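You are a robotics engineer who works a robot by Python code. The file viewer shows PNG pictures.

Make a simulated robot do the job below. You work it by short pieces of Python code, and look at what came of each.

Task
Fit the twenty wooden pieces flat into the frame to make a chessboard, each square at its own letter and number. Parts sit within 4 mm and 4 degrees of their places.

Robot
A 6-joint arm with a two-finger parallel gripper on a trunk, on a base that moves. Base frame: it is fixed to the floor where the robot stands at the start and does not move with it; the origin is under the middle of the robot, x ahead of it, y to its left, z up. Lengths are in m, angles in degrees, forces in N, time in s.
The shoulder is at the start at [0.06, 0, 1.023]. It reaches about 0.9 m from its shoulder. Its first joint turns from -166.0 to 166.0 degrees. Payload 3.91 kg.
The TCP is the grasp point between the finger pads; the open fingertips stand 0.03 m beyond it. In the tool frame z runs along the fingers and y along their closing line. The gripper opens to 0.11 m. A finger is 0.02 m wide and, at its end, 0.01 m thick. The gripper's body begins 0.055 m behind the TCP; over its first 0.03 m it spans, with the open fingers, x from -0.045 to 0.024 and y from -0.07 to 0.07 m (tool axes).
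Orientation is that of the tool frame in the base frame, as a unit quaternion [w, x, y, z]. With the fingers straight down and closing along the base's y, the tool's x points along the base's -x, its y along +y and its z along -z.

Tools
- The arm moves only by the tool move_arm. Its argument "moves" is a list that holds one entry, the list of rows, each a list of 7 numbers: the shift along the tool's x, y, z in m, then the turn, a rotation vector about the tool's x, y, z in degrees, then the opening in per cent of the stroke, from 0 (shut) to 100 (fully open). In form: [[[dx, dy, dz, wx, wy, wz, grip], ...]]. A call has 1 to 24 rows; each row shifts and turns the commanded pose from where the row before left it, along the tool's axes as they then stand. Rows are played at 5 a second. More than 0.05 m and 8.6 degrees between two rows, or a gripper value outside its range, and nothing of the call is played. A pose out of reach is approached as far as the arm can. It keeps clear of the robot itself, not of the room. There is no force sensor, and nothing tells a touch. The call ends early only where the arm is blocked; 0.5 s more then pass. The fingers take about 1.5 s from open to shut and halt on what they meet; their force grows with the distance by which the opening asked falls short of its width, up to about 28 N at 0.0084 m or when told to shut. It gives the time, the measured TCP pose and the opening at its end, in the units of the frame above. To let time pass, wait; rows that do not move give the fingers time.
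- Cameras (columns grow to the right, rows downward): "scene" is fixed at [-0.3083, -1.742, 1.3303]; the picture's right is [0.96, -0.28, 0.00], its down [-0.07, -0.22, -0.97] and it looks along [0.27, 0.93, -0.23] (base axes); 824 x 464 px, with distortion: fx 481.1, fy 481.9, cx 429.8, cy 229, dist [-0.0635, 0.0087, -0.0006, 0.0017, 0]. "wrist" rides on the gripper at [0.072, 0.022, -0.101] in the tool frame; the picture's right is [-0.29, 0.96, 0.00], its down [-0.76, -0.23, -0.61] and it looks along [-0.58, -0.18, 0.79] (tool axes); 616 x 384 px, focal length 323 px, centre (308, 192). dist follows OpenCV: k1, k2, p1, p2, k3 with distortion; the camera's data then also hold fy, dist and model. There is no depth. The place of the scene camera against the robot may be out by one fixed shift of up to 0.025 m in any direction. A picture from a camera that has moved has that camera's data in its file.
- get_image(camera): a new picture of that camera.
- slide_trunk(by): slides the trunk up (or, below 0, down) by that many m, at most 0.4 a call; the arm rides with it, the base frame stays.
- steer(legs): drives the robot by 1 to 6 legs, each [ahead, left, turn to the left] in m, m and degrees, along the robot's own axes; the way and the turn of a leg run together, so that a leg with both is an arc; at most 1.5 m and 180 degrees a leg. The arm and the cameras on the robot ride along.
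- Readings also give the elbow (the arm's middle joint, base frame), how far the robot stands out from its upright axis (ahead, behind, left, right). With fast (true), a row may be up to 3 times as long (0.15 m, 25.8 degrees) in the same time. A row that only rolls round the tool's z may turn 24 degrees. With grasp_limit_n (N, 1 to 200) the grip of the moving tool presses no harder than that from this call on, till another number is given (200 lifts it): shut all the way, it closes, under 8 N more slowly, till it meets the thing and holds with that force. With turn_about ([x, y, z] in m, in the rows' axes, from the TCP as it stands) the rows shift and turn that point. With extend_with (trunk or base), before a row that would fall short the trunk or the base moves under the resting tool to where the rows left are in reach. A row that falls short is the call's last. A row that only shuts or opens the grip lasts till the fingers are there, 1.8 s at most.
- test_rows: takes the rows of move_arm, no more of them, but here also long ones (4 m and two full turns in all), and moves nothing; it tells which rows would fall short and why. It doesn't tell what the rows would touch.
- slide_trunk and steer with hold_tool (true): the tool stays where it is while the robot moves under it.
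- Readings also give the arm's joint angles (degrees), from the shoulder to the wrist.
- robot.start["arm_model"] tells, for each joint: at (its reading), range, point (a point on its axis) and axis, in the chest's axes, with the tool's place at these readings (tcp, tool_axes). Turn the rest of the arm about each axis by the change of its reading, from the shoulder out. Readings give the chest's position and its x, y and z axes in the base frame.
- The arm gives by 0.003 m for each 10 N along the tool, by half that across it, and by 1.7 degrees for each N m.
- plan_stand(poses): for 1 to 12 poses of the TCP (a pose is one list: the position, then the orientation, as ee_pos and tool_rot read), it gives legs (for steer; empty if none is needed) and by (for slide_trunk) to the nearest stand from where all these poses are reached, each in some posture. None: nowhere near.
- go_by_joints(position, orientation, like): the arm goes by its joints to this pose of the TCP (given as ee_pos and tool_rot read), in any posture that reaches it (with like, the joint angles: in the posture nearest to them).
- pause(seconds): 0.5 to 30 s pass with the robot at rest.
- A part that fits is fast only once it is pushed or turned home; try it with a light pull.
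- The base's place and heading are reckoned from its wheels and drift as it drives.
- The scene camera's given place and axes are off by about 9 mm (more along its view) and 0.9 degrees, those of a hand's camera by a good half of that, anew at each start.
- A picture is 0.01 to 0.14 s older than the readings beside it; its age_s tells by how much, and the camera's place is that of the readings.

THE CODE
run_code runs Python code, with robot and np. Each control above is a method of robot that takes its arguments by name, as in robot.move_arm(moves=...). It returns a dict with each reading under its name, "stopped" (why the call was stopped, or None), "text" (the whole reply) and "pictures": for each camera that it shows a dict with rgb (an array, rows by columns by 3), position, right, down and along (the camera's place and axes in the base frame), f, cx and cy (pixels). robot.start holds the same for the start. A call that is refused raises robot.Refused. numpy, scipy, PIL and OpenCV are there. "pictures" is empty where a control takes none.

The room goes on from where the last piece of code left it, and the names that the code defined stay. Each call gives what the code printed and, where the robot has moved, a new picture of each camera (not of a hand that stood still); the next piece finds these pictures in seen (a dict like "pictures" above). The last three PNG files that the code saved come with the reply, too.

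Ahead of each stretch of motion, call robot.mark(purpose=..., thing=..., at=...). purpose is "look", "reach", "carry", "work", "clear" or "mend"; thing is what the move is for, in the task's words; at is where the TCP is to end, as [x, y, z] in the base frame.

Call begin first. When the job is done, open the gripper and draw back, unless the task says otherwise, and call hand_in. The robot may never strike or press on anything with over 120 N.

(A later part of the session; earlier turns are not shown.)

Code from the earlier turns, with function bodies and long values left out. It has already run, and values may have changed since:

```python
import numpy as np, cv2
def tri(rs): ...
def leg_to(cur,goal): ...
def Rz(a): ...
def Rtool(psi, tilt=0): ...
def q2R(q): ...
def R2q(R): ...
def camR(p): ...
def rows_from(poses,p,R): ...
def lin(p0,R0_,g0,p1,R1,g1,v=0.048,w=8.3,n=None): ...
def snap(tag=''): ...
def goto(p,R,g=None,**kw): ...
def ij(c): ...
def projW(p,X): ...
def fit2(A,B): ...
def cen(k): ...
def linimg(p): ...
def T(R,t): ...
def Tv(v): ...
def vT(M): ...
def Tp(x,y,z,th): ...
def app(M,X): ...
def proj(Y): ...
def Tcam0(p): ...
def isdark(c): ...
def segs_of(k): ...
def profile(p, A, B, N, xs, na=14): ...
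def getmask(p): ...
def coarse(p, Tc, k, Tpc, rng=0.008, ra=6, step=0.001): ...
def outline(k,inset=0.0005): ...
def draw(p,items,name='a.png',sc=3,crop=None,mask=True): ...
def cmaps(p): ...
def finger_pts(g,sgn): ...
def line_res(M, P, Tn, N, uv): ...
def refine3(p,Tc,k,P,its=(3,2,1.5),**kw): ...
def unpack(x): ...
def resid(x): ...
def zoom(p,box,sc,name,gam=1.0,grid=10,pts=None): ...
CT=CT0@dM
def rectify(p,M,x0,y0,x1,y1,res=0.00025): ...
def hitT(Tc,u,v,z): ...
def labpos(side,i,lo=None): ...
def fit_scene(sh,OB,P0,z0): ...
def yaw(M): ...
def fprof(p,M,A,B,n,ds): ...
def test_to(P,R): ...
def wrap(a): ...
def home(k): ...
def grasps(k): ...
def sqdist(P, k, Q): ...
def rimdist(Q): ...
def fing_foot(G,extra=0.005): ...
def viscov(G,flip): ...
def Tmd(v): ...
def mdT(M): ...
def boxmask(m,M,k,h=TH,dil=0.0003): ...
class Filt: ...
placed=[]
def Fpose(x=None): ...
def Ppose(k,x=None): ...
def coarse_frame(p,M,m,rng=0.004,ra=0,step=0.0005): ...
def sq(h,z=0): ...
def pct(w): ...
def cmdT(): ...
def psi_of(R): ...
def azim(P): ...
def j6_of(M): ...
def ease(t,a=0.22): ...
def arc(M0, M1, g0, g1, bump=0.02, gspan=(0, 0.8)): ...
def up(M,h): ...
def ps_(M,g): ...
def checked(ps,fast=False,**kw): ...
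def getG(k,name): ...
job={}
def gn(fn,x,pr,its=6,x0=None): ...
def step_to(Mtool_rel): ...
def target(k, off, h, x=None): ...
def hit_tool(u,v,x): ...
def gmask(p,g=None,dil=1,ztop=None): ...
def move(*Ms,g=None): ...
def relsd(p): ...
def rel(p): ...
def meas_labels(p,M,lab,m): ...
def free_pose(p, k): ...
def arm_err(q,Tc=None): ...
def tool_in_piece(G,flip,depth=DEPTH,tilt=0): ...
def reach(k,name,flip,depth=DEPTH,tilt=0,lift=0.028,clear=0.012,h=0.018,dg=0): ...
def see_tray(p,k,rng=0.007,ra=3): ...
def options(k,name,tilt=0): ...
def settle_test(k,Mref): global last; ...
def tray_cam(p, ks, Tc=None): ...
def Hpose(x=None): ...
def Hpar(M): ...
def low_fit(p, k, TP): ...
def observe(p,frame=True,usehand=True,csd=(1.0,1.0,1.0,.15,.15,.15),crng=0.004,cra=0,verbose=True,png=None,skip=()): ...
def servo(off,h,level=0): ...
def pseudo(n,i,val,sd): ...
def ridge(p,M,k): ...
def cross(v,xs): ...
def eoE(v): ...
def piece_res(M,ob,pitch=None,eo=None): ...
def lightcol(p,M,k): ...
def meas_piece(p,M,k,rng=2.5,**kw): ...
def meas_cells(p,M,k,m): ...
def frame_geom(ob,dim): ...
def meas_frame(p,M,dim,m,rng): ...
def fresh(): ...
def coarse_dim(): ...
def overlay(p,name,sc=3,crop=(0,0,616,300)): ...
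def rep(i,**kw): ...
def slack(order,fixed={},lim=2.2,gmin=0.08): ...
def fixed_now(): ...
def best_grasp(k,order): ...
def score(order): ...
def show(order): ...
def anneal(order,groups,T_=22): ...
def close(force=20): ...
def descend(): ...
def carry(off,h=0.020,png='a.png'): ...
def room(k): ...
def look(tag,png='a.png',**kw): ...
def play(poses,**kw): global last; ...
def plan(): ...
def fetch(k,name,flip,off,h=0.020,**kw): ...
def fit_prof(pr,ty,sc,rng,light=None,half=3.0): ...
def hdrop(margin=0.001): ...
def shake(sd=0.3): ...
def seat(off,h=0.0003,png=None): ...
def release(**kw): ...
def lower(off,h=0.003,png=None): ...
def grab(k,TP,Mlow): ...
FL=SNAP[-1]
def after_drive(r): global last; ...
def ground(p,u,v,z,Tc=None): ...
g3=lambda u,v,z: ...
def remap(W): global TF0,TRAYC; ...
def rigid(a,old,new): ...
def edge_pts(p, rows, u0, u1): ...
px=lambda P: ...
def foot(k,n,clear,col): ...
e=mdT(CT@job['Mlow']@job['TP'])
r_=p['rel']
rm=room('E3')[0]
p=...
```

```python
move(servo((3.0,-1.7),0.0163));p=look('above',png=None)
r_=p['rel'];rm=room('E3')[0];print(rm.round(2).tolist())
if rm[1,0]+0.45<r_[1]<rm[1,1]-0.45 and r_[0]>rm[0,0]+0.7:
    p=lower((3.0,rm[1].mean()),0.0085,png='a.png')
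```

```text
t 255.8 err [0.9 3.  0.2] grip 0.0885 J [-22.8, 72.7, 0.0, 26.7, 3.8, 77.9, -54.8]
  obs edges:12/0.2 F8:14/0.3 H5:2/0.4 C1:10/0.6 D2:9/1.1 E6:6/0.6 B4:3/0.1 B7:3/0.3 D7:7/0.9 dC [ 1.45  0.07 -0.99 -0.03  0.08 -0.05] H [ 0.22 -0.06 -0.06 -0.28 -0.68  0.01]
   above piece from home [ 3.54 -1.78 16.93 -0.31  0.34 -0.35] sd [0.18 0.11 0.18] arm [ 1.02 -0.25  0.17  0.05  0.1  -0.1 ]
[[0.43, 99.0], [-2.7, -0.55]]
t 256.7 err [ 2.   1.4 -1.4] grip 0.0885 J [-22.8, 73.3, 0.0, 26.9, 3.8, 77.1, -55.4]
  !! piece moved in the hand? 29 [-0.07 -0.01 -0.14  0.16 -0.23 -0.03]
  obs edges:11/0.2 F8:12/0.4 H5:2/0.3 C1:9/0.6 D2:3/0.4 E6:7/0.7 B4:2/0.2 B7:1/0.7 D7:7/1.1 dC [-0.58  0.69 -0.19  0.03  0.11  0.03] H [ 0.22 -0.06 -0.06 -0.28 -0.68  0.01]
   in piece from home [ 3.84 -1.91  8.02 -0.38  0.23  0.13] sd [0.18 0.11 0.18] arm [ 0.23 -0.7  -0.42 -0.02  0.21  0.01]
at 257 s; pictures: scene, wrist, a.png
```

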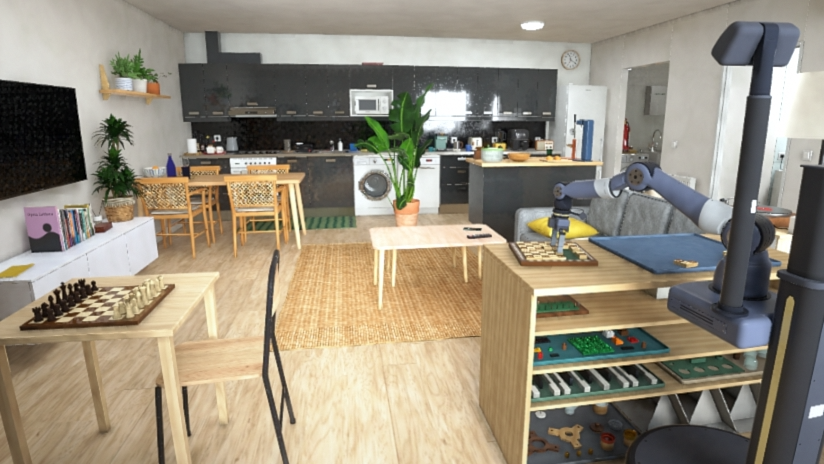

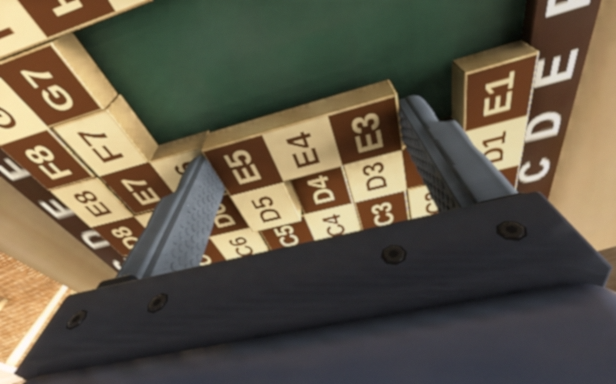

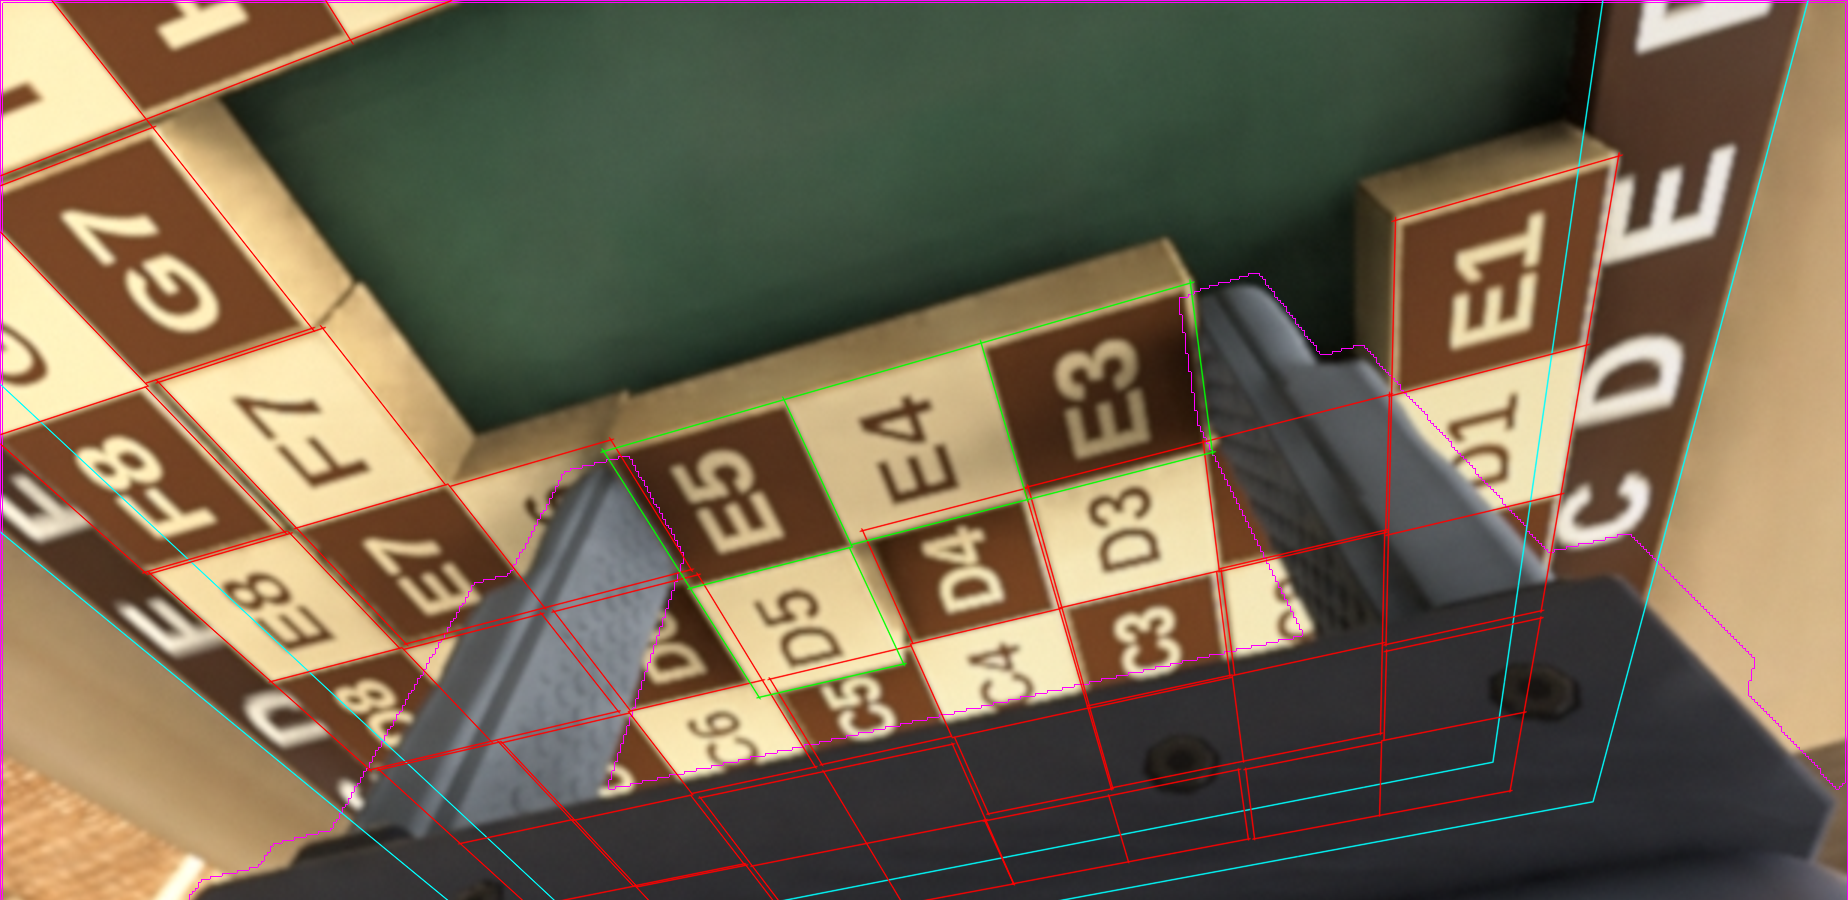

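```python
def expect(k,i,val,sd=0.5):
    # a neighbour has been pushed to about val
    n=np.zeros(3);n[i]=2.0;n[2]=0.5;FL.noise(k,n);pseudo(k,i,val,sd)
M0=cmdT();M1=servo((-1.2,1.0),0.0072);Mm=M1.copy();Mm[:3,3]=0.5*(M0[:3,3]+M1[:3,3]);move(Mm,M1)
expect('B4',0,-0.2);expect('D2',0,-0.2);expect('B2',0,0.7);expect('B7',1,-0.1);expect('E6',1,0.0);expect('A7',1,-0.7);shake(0.3)
p=look('side',png='a.png');print({o:FL.g(o).round(1).tolist() for o in placed})
```

```text
t 257.4 err [ 1.8  1.1 -0.5] grip 0.0885 J [-23.0, 74.7, 0.0, 24.3, 3.8, 78.5, -55.1]
  obs edges:11/0.3 F8:10/0.4 H5:1/0.1 C1:12/0.7 D2:2/0.5 E6:10/0.9 B4:3/0.1 D7:7/0.8 dC [-0.31 -0.04 -0.52 -0.02 -0.03  0.03] H [ 0.22 -0.06 -0.06 -0.28 -0.68  0.01]
   side piece from home [-0.5   0.79  7.24 -0.39  0.14  0.18] sd [0.22 0.16 0.18] arm [-0.32 -1.01 -0.45 -0.08  0.27  0.2 ]
{'F8': [0.9, 0.6, -0.1], 'H5': [0.9, 1.1, 0.1], 'A1': [-0.9, -0.8, -0.3], 'C1': [0.2, -0.9, -0.1], 'B2': [0.7, -1.1, -0.1], 'D2': [0.2, -1.4, -0.1], 'A3': [-0.4, -0.3, -0.0], 'H2': [0.0, -0.6, -0.0], 'E6': [0.9, 0.4, -0.5], 'B4': [0.2, -1.8, 0.0], 'A5': [-0.3, -1.5, -0.4], 'B7': [1.0, -0.2, -0.3], 'D7': [1.2, 0.3, -0.2], 'A7': [1.5, -0.7, -0.4]}
at 257 s; pictures: scene, wrist, a.png
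```

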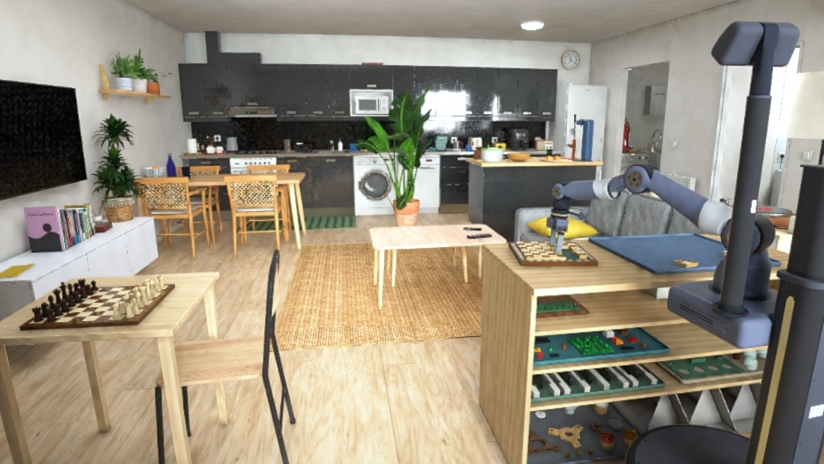

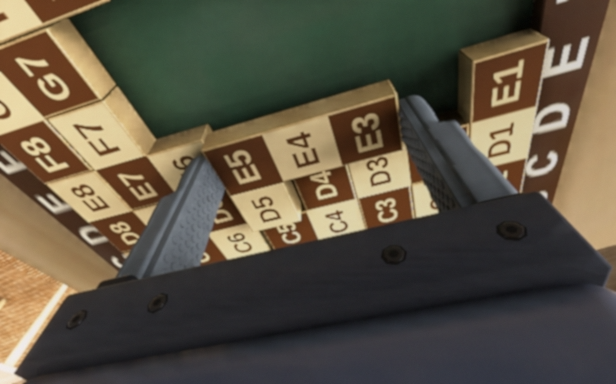

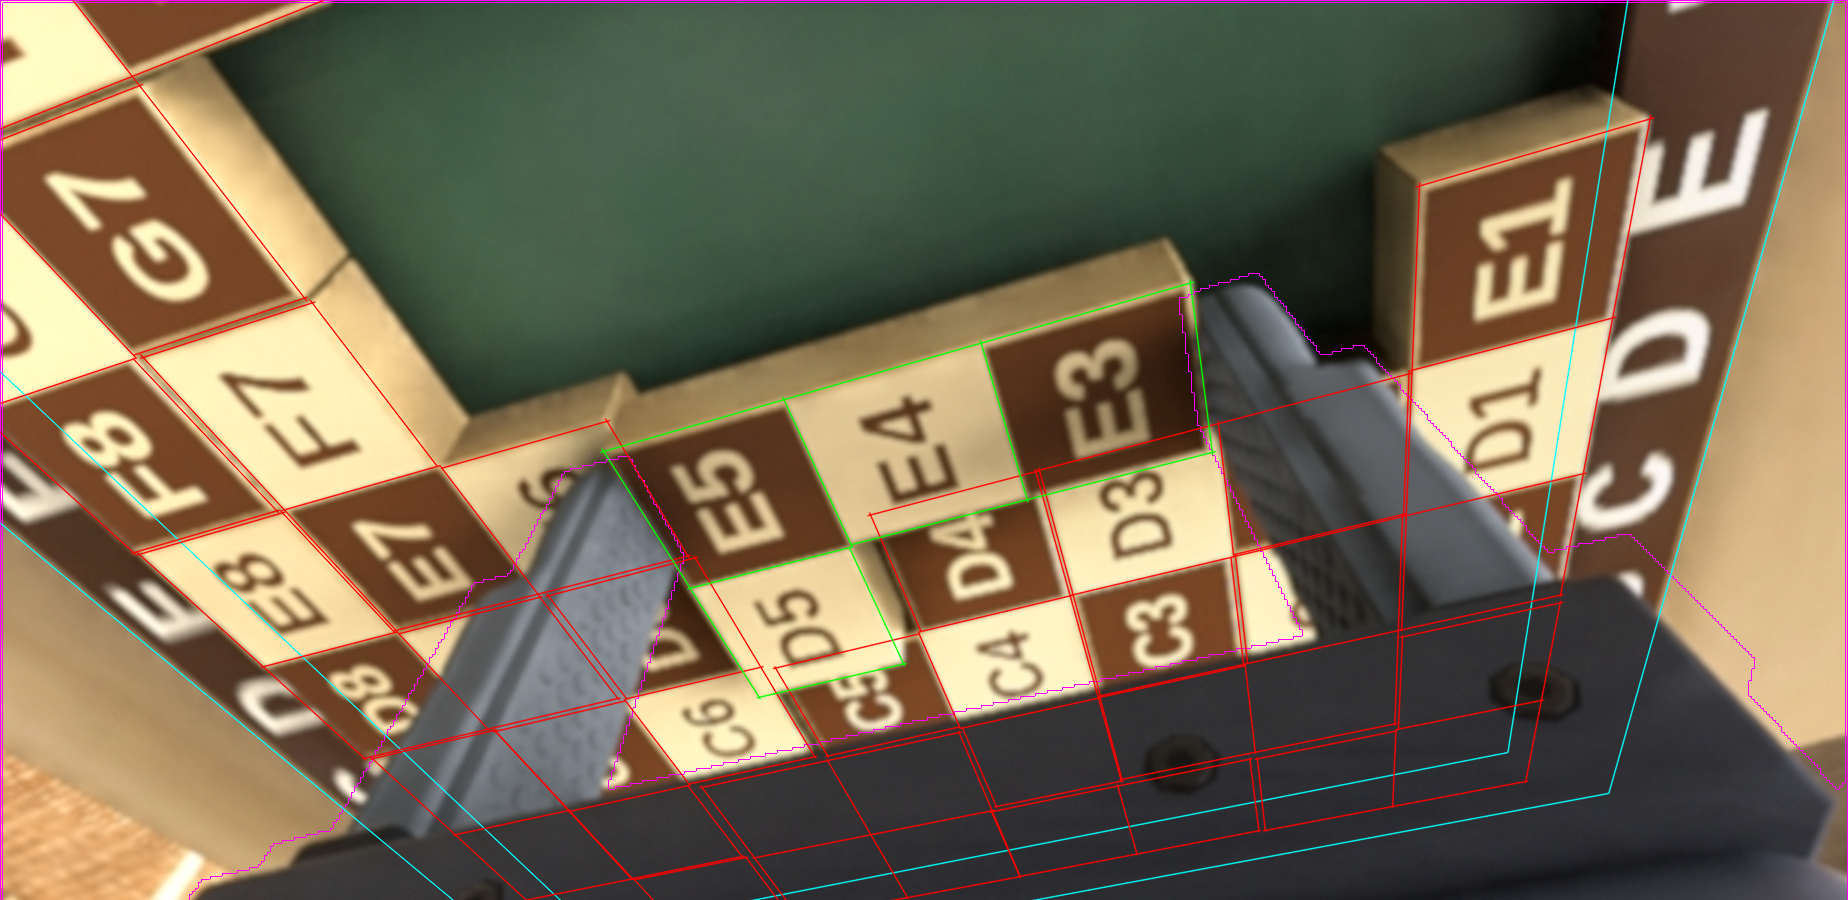

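```python
move(servo((-1.4,0.9),0.0067));expect('B4',0,-0.4);expect('D2',0,-0.4);shake(0.2)
p=look('down',png=None)
if np.abs(p['rel'][:2]).max()<2.3: print(release(png='a.png'))
```

```text
t 258.0 err [1.6 1.8 0.3] grip 0.0885 J [-23.0, 75.0, 0.0, 23.6, 3.7, 78.8, -55.0]
  !! piece moved in the hand? 29 [-0.07 -0.01 -0.11  0.04 -0.09  0.01]
  obs edges:11/0.4 F8:9/0.3 H5:1/0.1 C1:12/0.6 D2:2/0.3 E6:8/0.8 B4:3/0.1 D7:7/0.7 dC [ 0.68  0.19 -0.7   0.01 -0.04 -0.08] H [ 0.22 -0.06 -0.06 -0.28 -0.68  0.01]
   down piece from home [-1.49  1.26  7.06 -0.33  0.17  0.12] sd [0.22 0.15 0.18] arm [ 0.1  -1.19 -0.21 -0.08  0.2   0.31]
t 258.8 err [0.6 2.5 0.3] grip 0.0967 J [-23.1, 75.1, 0.0, 23.5, 3.9, 78.7, -54.7]
  obs edges:11/0.3 F8:9/0.3 H5:1/0.0 C1:11/0.6 D2:6/0.1 E6:9/0.9 B4:6/0.3 B7:3/0.2 D7:7/0.7 E3:21/0.5 dC [ 1.12 -0.95  0.79  0.03 -0.11 -0.06] 
  laid E3 [-1.22  0.89  0.02] free fit [-1.27  0.9  -0.17  0.23 -0.37 -0.  ] sd z,tilt [0.22 0.36 0.29] 27 0.25 zp [8.02] arm [ 0.92 -0.45 -0.46  0.04  0.2   0.02]
  all {'F8': [0.9, 0.6, -0.1], 'H5': [1.0, 1.1, 0.0], 'A1': [-0.9, -0.8, -0.3], 'C1': [0.3, -0.9, -0.1], 'B2': [0.7, -1.1, -0.1], 'D2': [-0.8, -1.1, 0.5], 'A3': [-0.4, -0.3, -0.0], 'H2': [0.0, -0.6, -0.0], 'E6': [0.9, 1.0, -0.3], 'B4': [-0.8, -1.6, 0.1], 'A5': [-0.3, -1.5, -0.4], 'B7': [0.9, 0.8, -0.1], 'D7': [1.2, 0.7, -0.3], 'A7': [1.5, -0.7, -0.4], 'E3': [-1.2, 0.9, 0.0]} [119.97 146.04   6.52   1.01]
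True
at 259 s; pictures: scene, wrist, a.png
```

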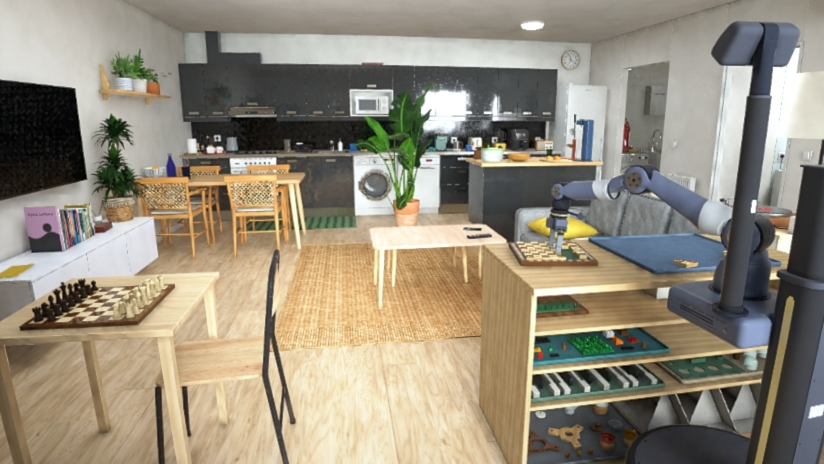

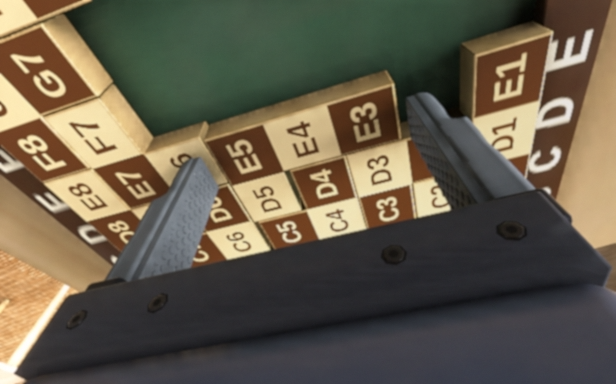

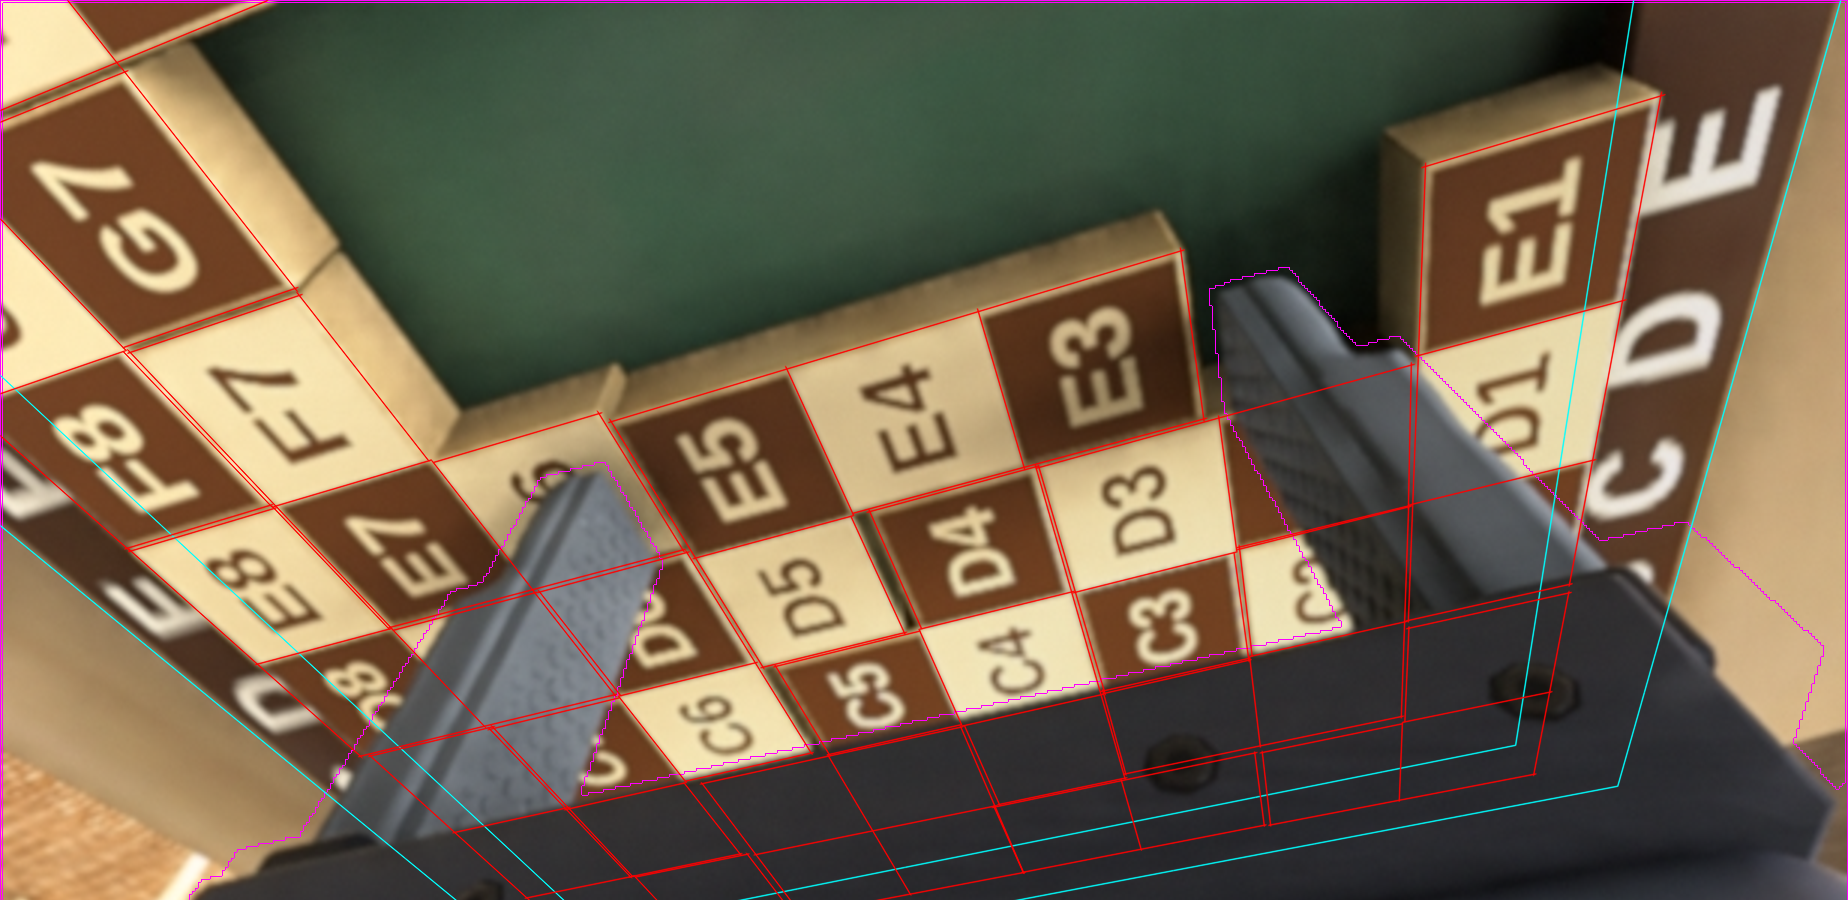

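```python
options('F5','x:F5',4)
p=reach('F5','x:F5',0,depth=0.004,tilt=4,clear=0.011)
p=descend();e=mdT(CT@job['Mlow']@job['TP'])
if e[2]<0.9:
    _=close()
    p=carry((0.0,-31.5),0.020);print(room('F5')[0].round(2).tolist(),hdrop())
```

```text
F5 x:F5 flip 0 j6 now -53 pick 45 place 34 wrist dist 0.544 0.673 vis 5 0.77
F5 x:F5 flip 1 j6 now -53 pick -135 place -147 wrist dist 0.567 0.700 vis 13 0.13
t 263.7 err [ 2.8  2.1 -1.2] grip 0.04 J [45.9, 52.7, 0.0, 67.5, -3.3, 57.2, 47.7]
  tray F5 score 0.92 vis 0.82 n 19 rms 0.22 world shift [ 1.4 -0.6  0.4] 0.1
t 264.8 err [ 1.9  3.4 -1.4] grip 0.04 J [46.2, 54.5, 0.0, 68.2, -3.5, 54.7, 48.1]
  low n 13 rms 0.17 tool-frame error [-0.47 -0.21  0.35 -0.21 -0.21 -0.27]
t 265.9 err [ 2.   3.  -1.2] grip 0.0288 J [46.2, 54.5, 0.0, 68.1, -3.5, 54.9, 48.1]
  obs held:6/0.3  H [ 0.04 -0.39  0.36 -0.1  -0.18  0.04]
t 271.5 err [2.8 0.8 0. ] grip 0.0288 J [-23.0, 68.6, 0.0, 34.2, -2.6, 74.1, 36.3]
  obs held:5/0.4 edges:10/0.2 F8:1/0.9 H5:2/0.7 D2:1/0.6 H2:16/0.4 B4:16/0.7 A5:13/0.4 B7:9/0.7 A7:6/0.5 E3:12/0.3 dC [ 0.5  -1.83 -0.7  -0.08  0.01 -0.07] H [ 0.09 -0.4   0.41 -0.09 -0.11  0.05]
   hover piece from home [  0.72 -31.12  19.64   0.03  -0.17   0.  ] sd [0.16 0.25 0.27] arm [ 0.16 -1.28 -0.21 -0.09  0.02  0.01]
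[[-0.07, 1.7], [-99.0, 1.36]] 0.004593931520186546
at 271 s; pictures: scene, wrist, a.png
```

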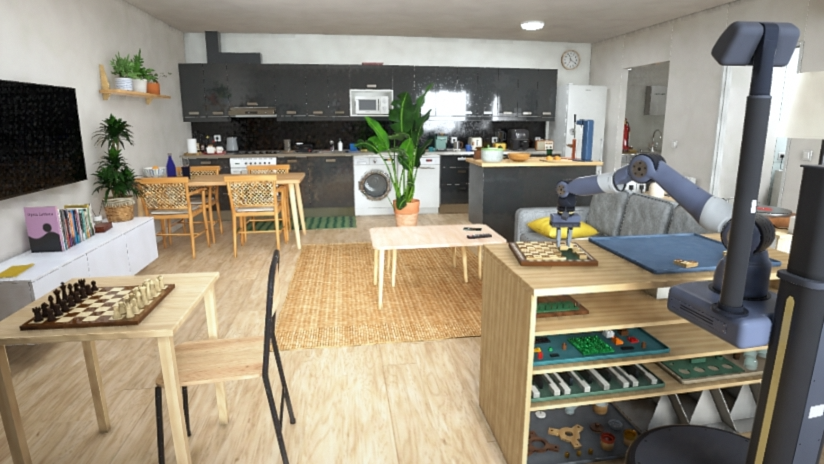

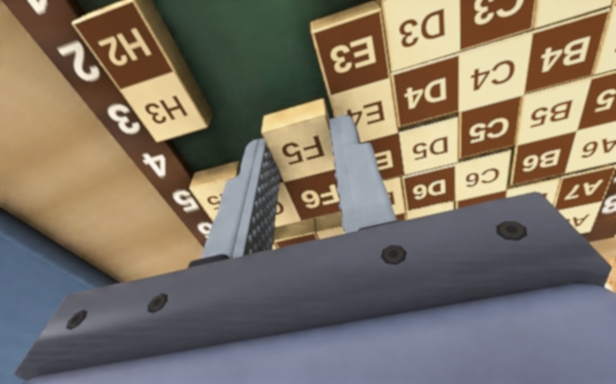

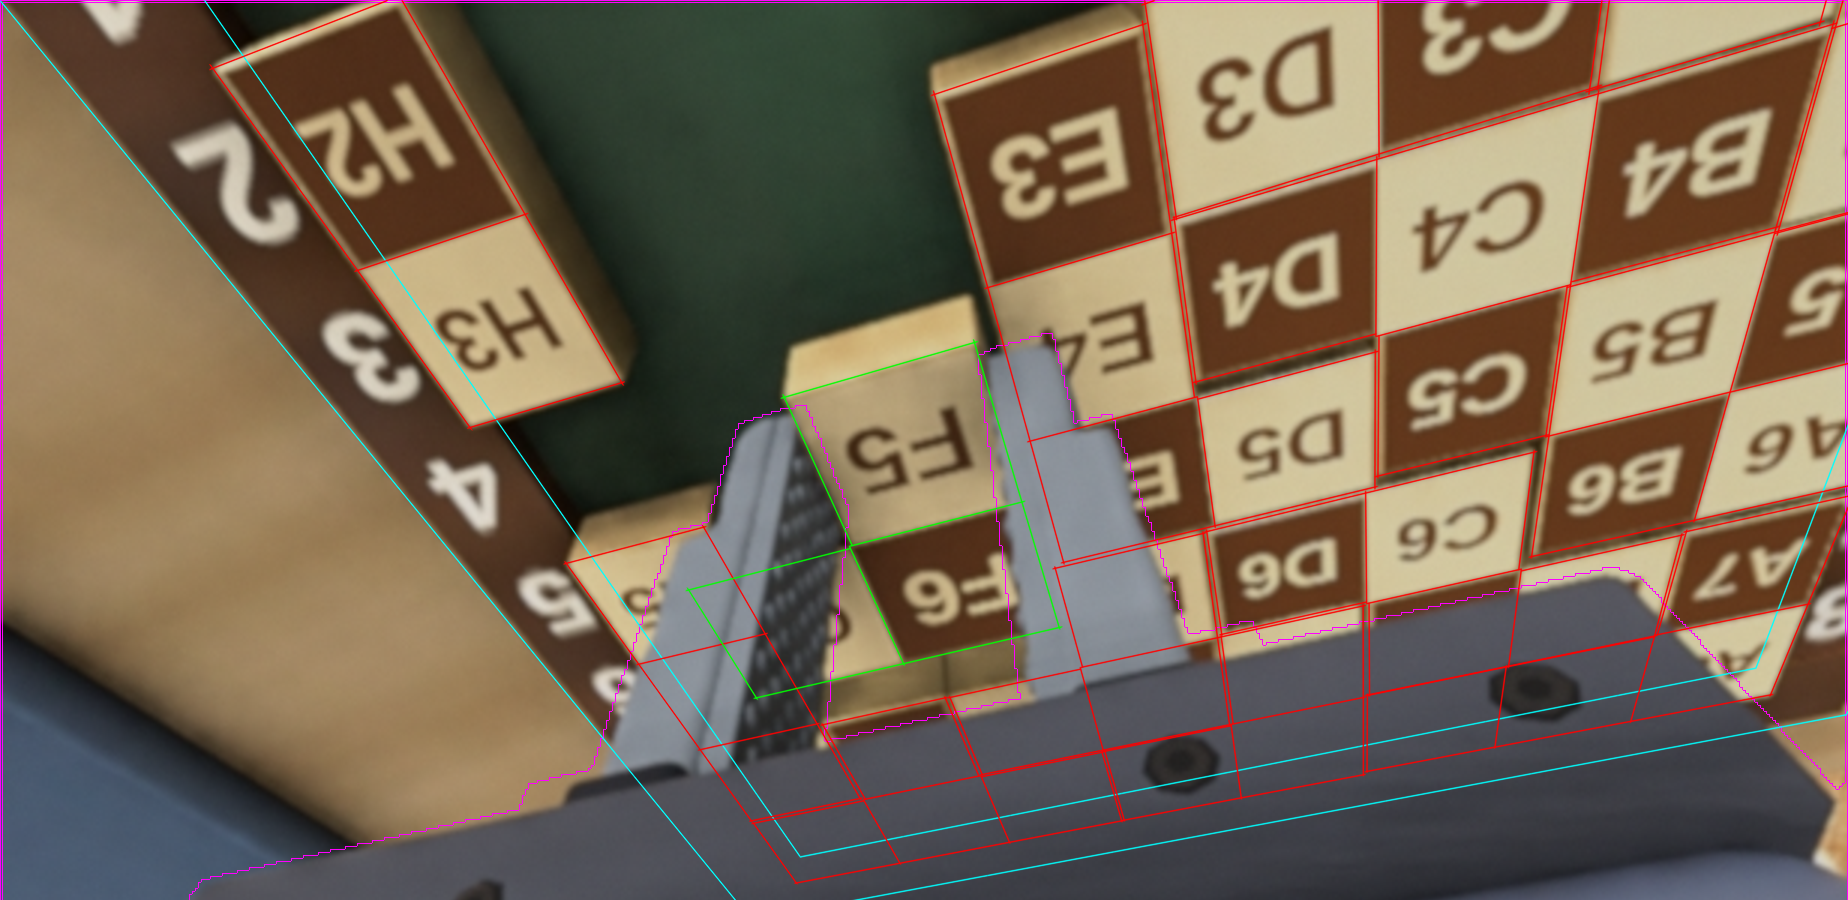

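```python
MEAN=np.array([0.3,-0.8,-0.2])
p=lower((0.2,-31.0),0.008)
if 6.3<p['rel'][2]<9.5:
    move(servo((1.1,-30.0),0.0075));p=look('side',png='a.png');print(room('F5')[0].round(2).tolist())
```

```text
t 272.3 err [2.7 0.8 1. ] grip 0.0288 J [-23.0, 69.5, 0.0, 34.6, -2.6, 72.9, 36.4]
  obs edges:9/0.1 H5:2/0.4 D2:3/0.4 H2:16/0.4 B4:14/0.7 A5:11/0.4 B7:1/0.3 A7:3/0.4 E3:12/0.4 dC [ 0.29 -1.08 -0.72  0.01  0.04 -0.02] H [ 0.09 -0.4   0.41 -0.09 -0.11  0.05]
   in piece from home [  0.51 -31.65   8.08  -0.01  -0.2   -0.04] sd [0.15 0.25 0.27] arm [-0.33 -1.05 -0.1  -0.1   0.08 -0.02]
t 272.8 err [2.2 1.2 1.1] grip 0.0288 J [-22.9, 69.8, 0.0, 34.0, -2.6, 73.2, 36.3]
  obs edges:9/0.1 H5:2/0.3 D2:1/0.0 H2:16/0.4 B4:15/0.6 A5:11/0.4 B7:3/0.6 A7:3/0.3 E3:12/0.3 dC [-0.41 -0.22 -0.87  0.04  0.05 -0.02] H [ 0.09 -0.4   0.41 -0.09 -0.11  0.05]
   side piece from home [  0.42 -29.97   7.92  -0.02  -0.21  -0.04] sd [0.15 0.24 0.26] arm [ 0.26 -0.61  0.24 -0.11  0.08 -0.07]
[[-0.13, 1.61], [-99.0, 1.33]]
at 273 s; pictures: scene, wrist, a.png
```

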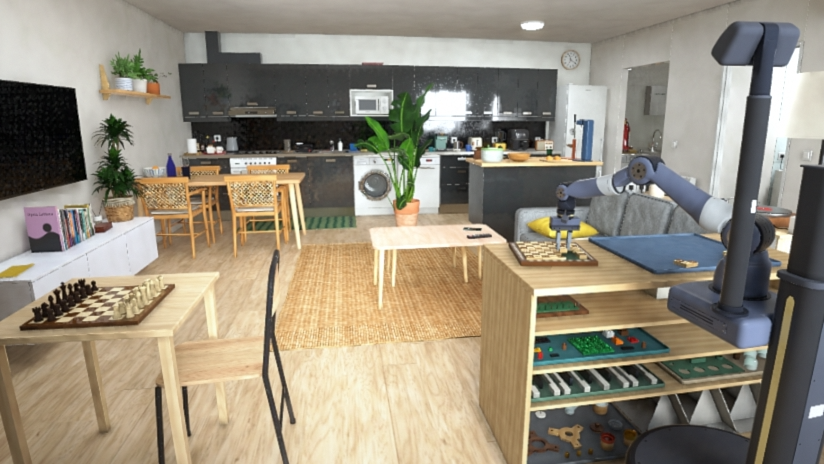

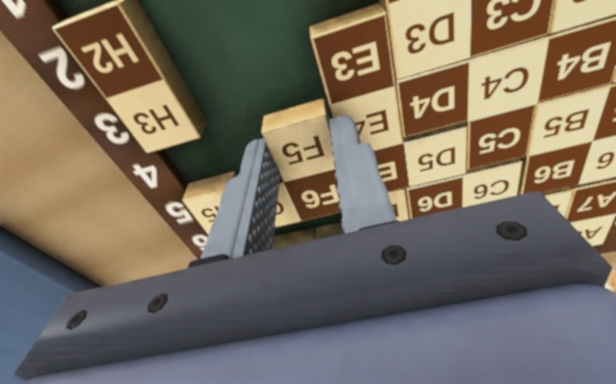

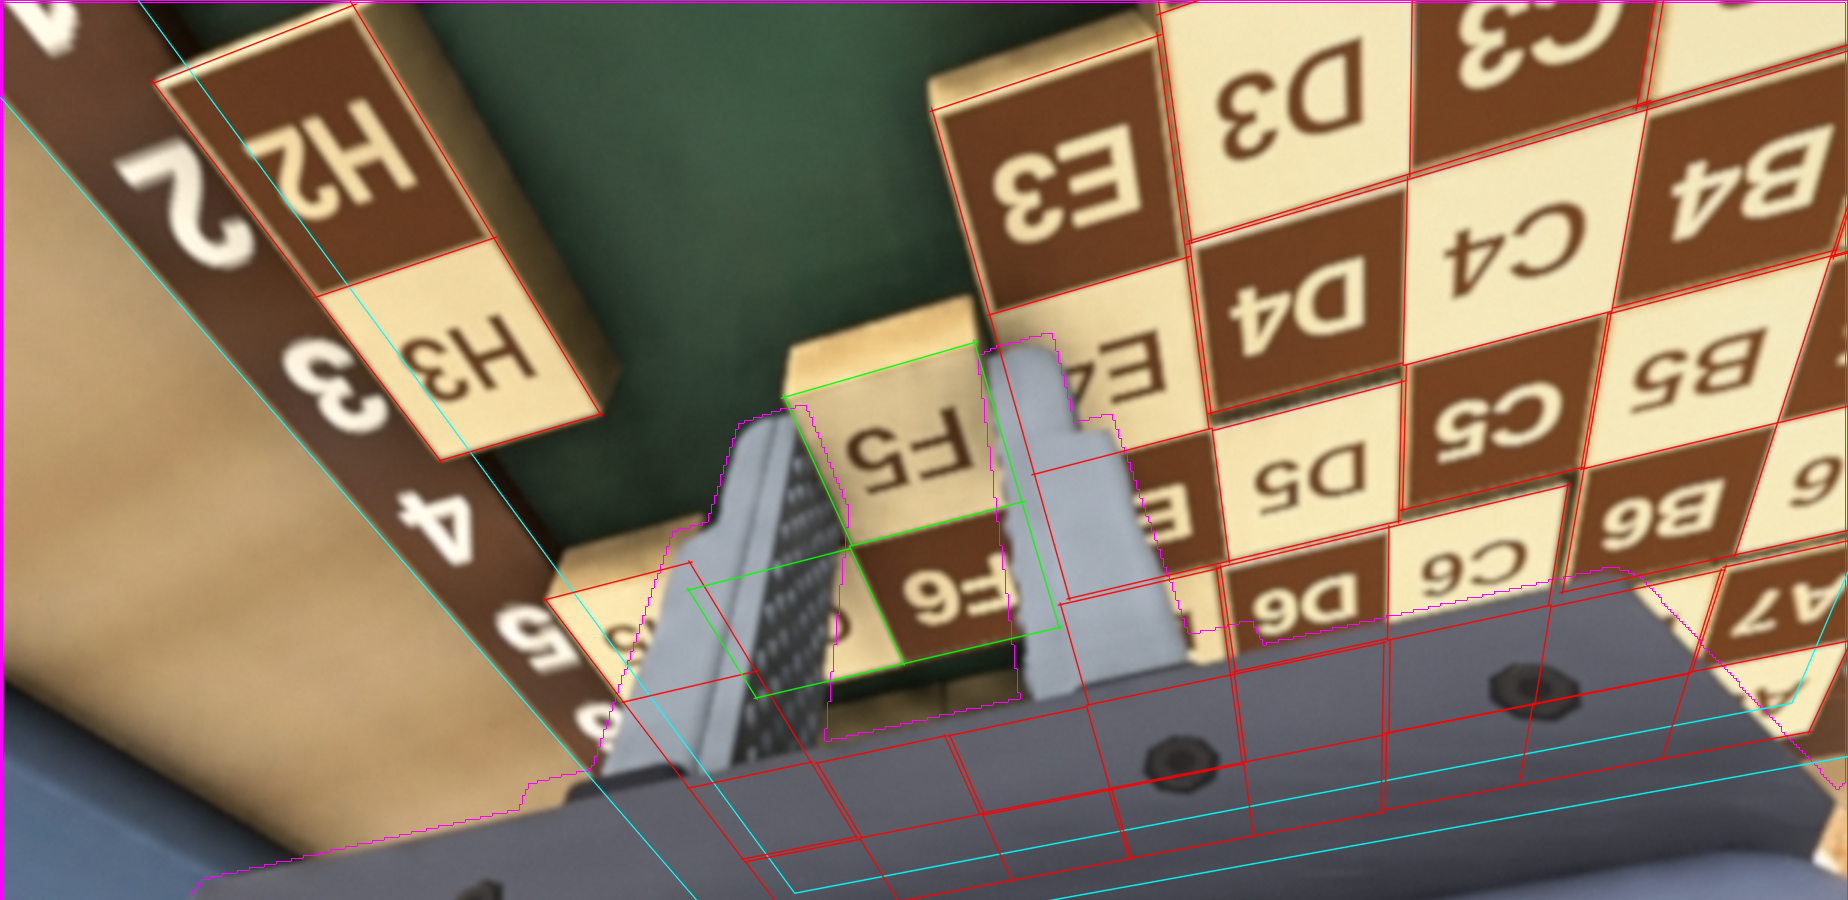

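```python
move(servo((1.4,-29.6),0.0075),servo((1.4,-25.0),0.0075));p=look('side',png=None)
```

```text
t 273.6 err [ 1.5  1.2 -0. ] grip 0.0288 J [-22.7, 70.6, 0.0, 32.7, -2.6, 73.7, 36.0]
  obs edges:10/0.1 H5:3/0.4 D2:1/0.2 H2:15/0.4 B4:15/0.6 A5:11/0.4 B7:5/0.6 A7:1/0.4 E3:12/0.4 dC [ 1.03 -0.29 -0.01 -0.06 -0.1  -0.06] H [ 0.09 -0.4   0.41 -0.09 -0.11  0.05]
   side piece from home [  1.09 -25.62   6.43  -0.01  -0.18  -0.03] sd [0.14 0.24 0.26] arm [-0.16 -0.13 -0.82 -0.07  0.06 -0.09]
at 274 s; pictures: scene, wrist
```

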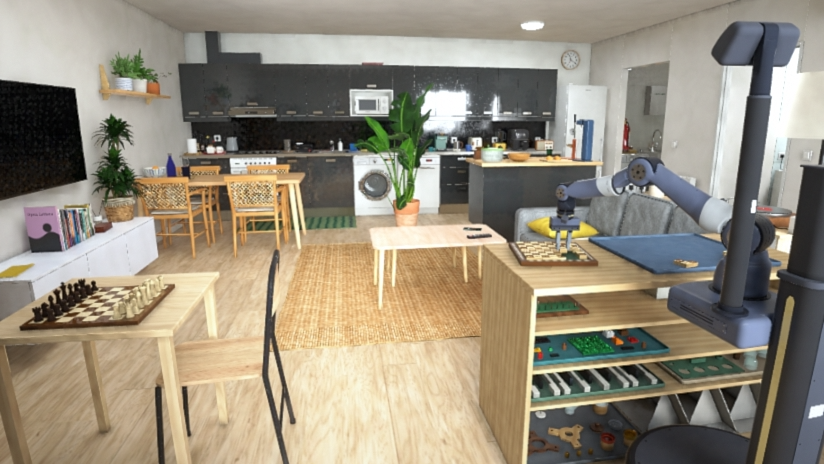

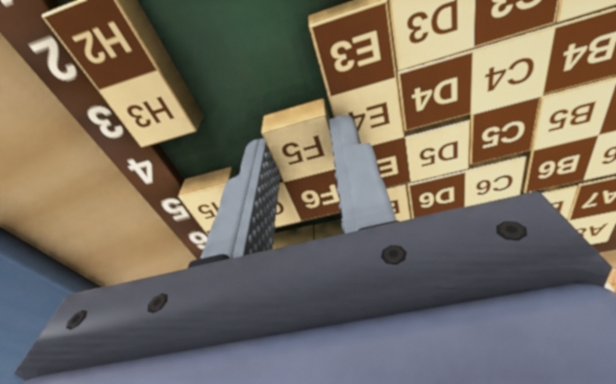

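```python
move(servo((1.0,-15.0),0.0074),servo((0.9,-4.0),0.0074),servo((0.6,0.4),0.0072),servo((-1.2,1.0),0.007))
expect('E6',0,-0.3);expect('B7',0,0.5);expect('D7',0,0.5);shake(0.25)
p=look('side',png='a.png');print({o:FL.g(o).round(1).tolist() for o in placed})
```

```text
t 274.7 err [ 1.8  1.9 -0.2] grip 0.0288 J [-21.6, 76.6, 0.0, 20.1, -2.5, 80.3, 34.7]
  obs edges:10/0.1 labels:2/1.3 H5:9/1.2 H2:9/0.4 B4:6/0.2 A5:8/0.5 B7:15/1.0 A7:4/0.5 E3:11/1.1 dC [ 0.43  0.09  0.41 -0.02 -0.1   0.14] H [ 0.09 -0.4   0.41 -0.09 -0.11  0.05]
   side piece from home [-1.64  1.42  7.83 -0.09 -0.25 -0.21] sd [0.17 0.25 0.27] arm [ 0.52  0.08  0.05 -0.09  0.17 -0.29]
{'F8': [0.8, 0.5, -0.2], 'H5': [0.9, 0.3, 0.0], 'A1': [-0.9, -0.9, -0.3], 'C1': [0.0, -0.9, -0.1], 'B2': [0.7, -1.2, -0.1], 'D2': [-1.1, -1.1, 0.5], 'A3': [-0.4, -0.3, 0.0], 'H2': [0.3, -0.9, -0.2], 'E6': [-0.2, 1.0, -0.4], 'B4': [-1.0, -1.2, -0.1], 'A5': [-0.2, -1.3, -0.1], 'B7': [-0.5, 0.7, -0.3], 'D7': [0.5, 0.7, -0.3], 'A7': [0.5, 0.2, -0.4], 'E3': [-1.4, 1.1, 0.1]}
at 275 s; pictures: scene, wrist, a.png
```

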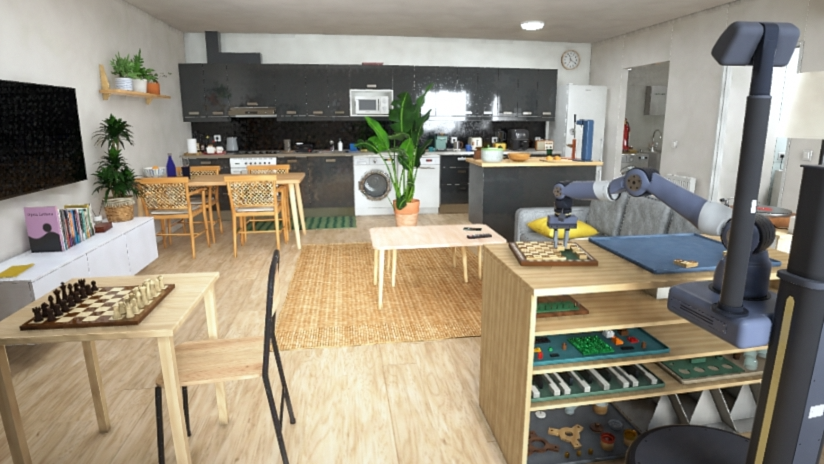

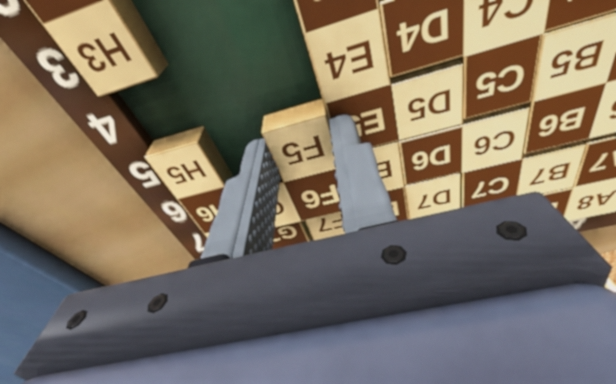

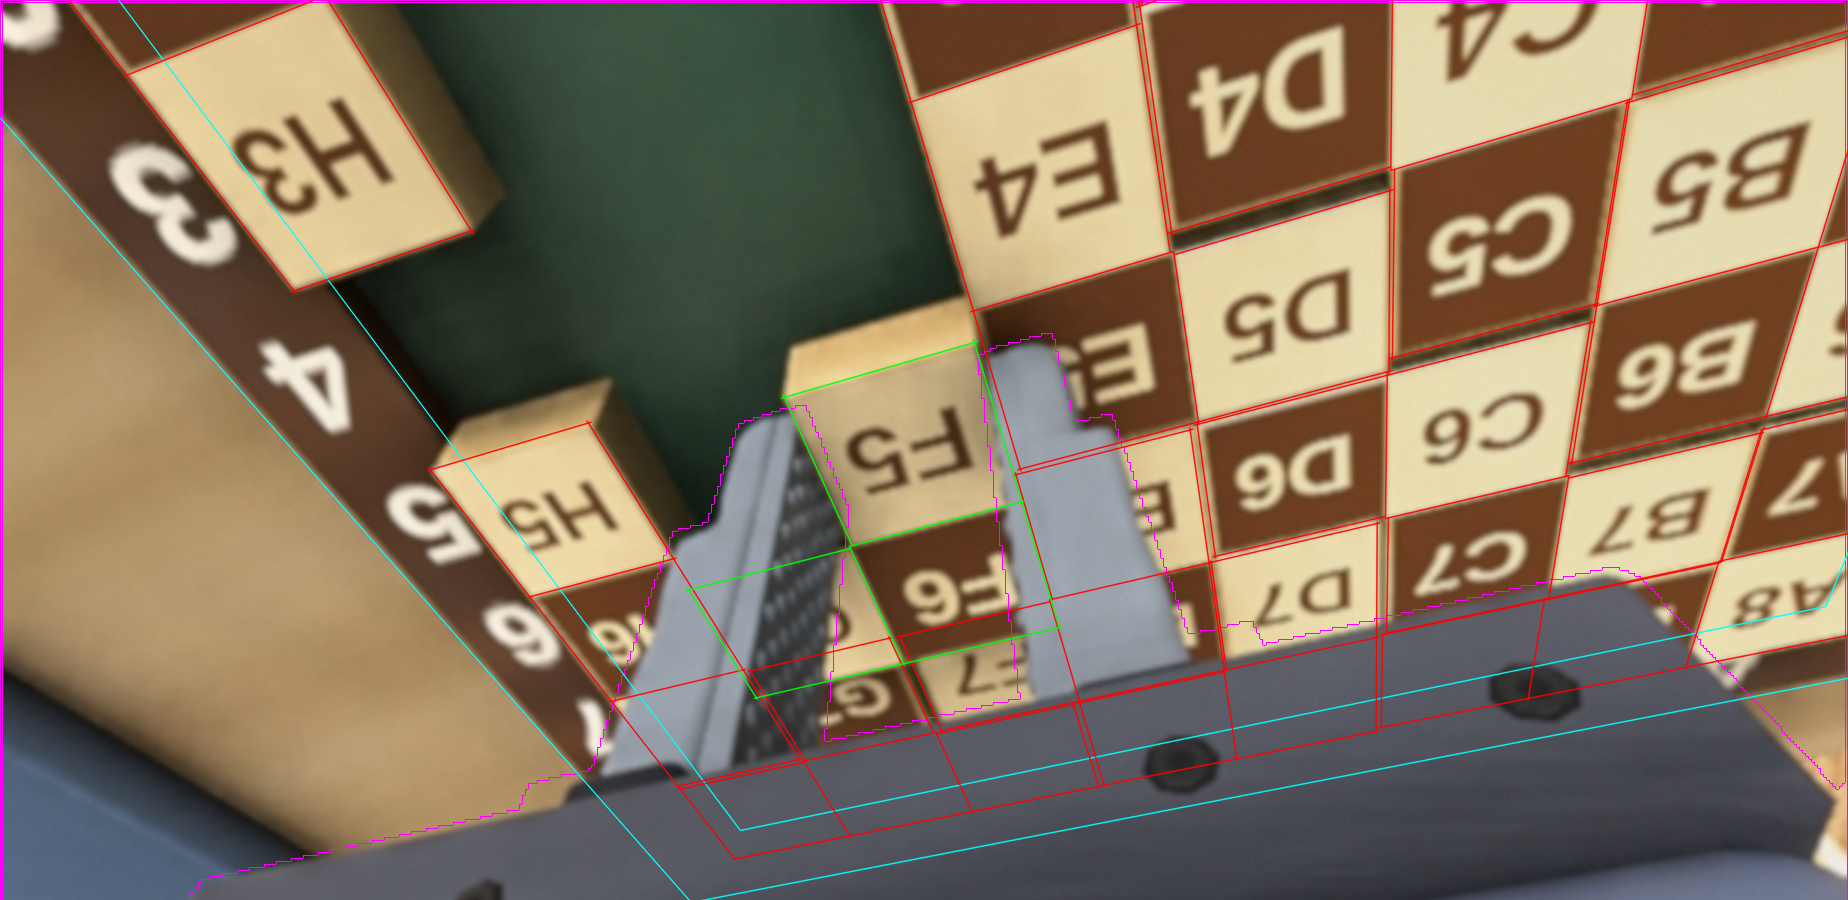

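```python
print(release(png='a.png'));print(room('H4'))
for t in(0,3):options('H4','y:H4',t)
```

```text
t 275.3 err [ 1.4  1.5 -0.5] grip 0.0365 J [-21.6, 76.6, 0.0, 20.2, -2.6, 80.3, 34.7]
  obs edges:9/0.1 labels:2/0.8 F8:1/0.4 H5:8/1.4 H2:9/0.4 E6:2/0.6 B4:5/0.2 A5:8/0.5 B7:15/1.0 A7:4/0.4 E3:13/1.0 F5:11/0.6 dC [ 0.52 -0.    0.33 -0.04 -0.09  0.11] 
  laid F5 [-0.13  0.34  0.55] free fit [ 0.06  1.19 -0.72  3.74  0.66  1.58] sd z,tilt [0.67 0.51 0.78] 16 0.42 zp [8.04] arm [ 0.32  0.64 -0.12 -0.15  0.21 -0.23]
  all {'F8': [0.9, 0.6, -0.1], 'H5': [0.9, 0.4, 0.1], 'A1': [-0.9, -0.9, -0.3], 'C1': [-0.0, -0.9, -0.1], 'B2': [0.7, -1.2, -0.1], 'D2': [-1.2, -1.1, 0.5], 'A3': [-0.4, -0.3, 0.0], 'H2': [0.3, -0.9, -0.1], 'E6': [-0.9, 1.0, -0.4], 'B4': [-1.1, -1.2, -0.1], 'A5': [-0.4, -1.3, -0.1], 'B7': [-0.7, 0.8, -0.3], 'D7': [0.5, 0.7, -0.3], 'A7': [0.2, 0.3, -0.5], 'E3': [-1.5, 1.1, 0.2], 'F5': [-0.1, 0.3, 0.6]} [120.   146.1    6.52   1.03]
False
(array([[-0.64767559,  0.7       ],
       [-1.70513937,  1.2402131 ]]), array([[-0.64767559,  1.75973374],
       [-1.70513937,  1.2402131 ]]))
H4 y:H4 flip 0 j6 now 34 pick -150 place 120 wrist dist 0.653 0.630 vis 13 0.13
H4 y:H4 flip 1 j6 now 34 pick 30 place -60 wrist dist 0.653 0.630 vis 4 0.82
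H4 y:H4 flip 0 j6 now 34 pick -150 place 121 wrist dist 0.664 0.636 vis 13 0.13
H4 y:H4 flip 1 j6 now 34 pick 30 place -60 wrist dist 0.643 0.624 vis 4 0.82
at 275 s; pictures: scene, wrist, a.png
```

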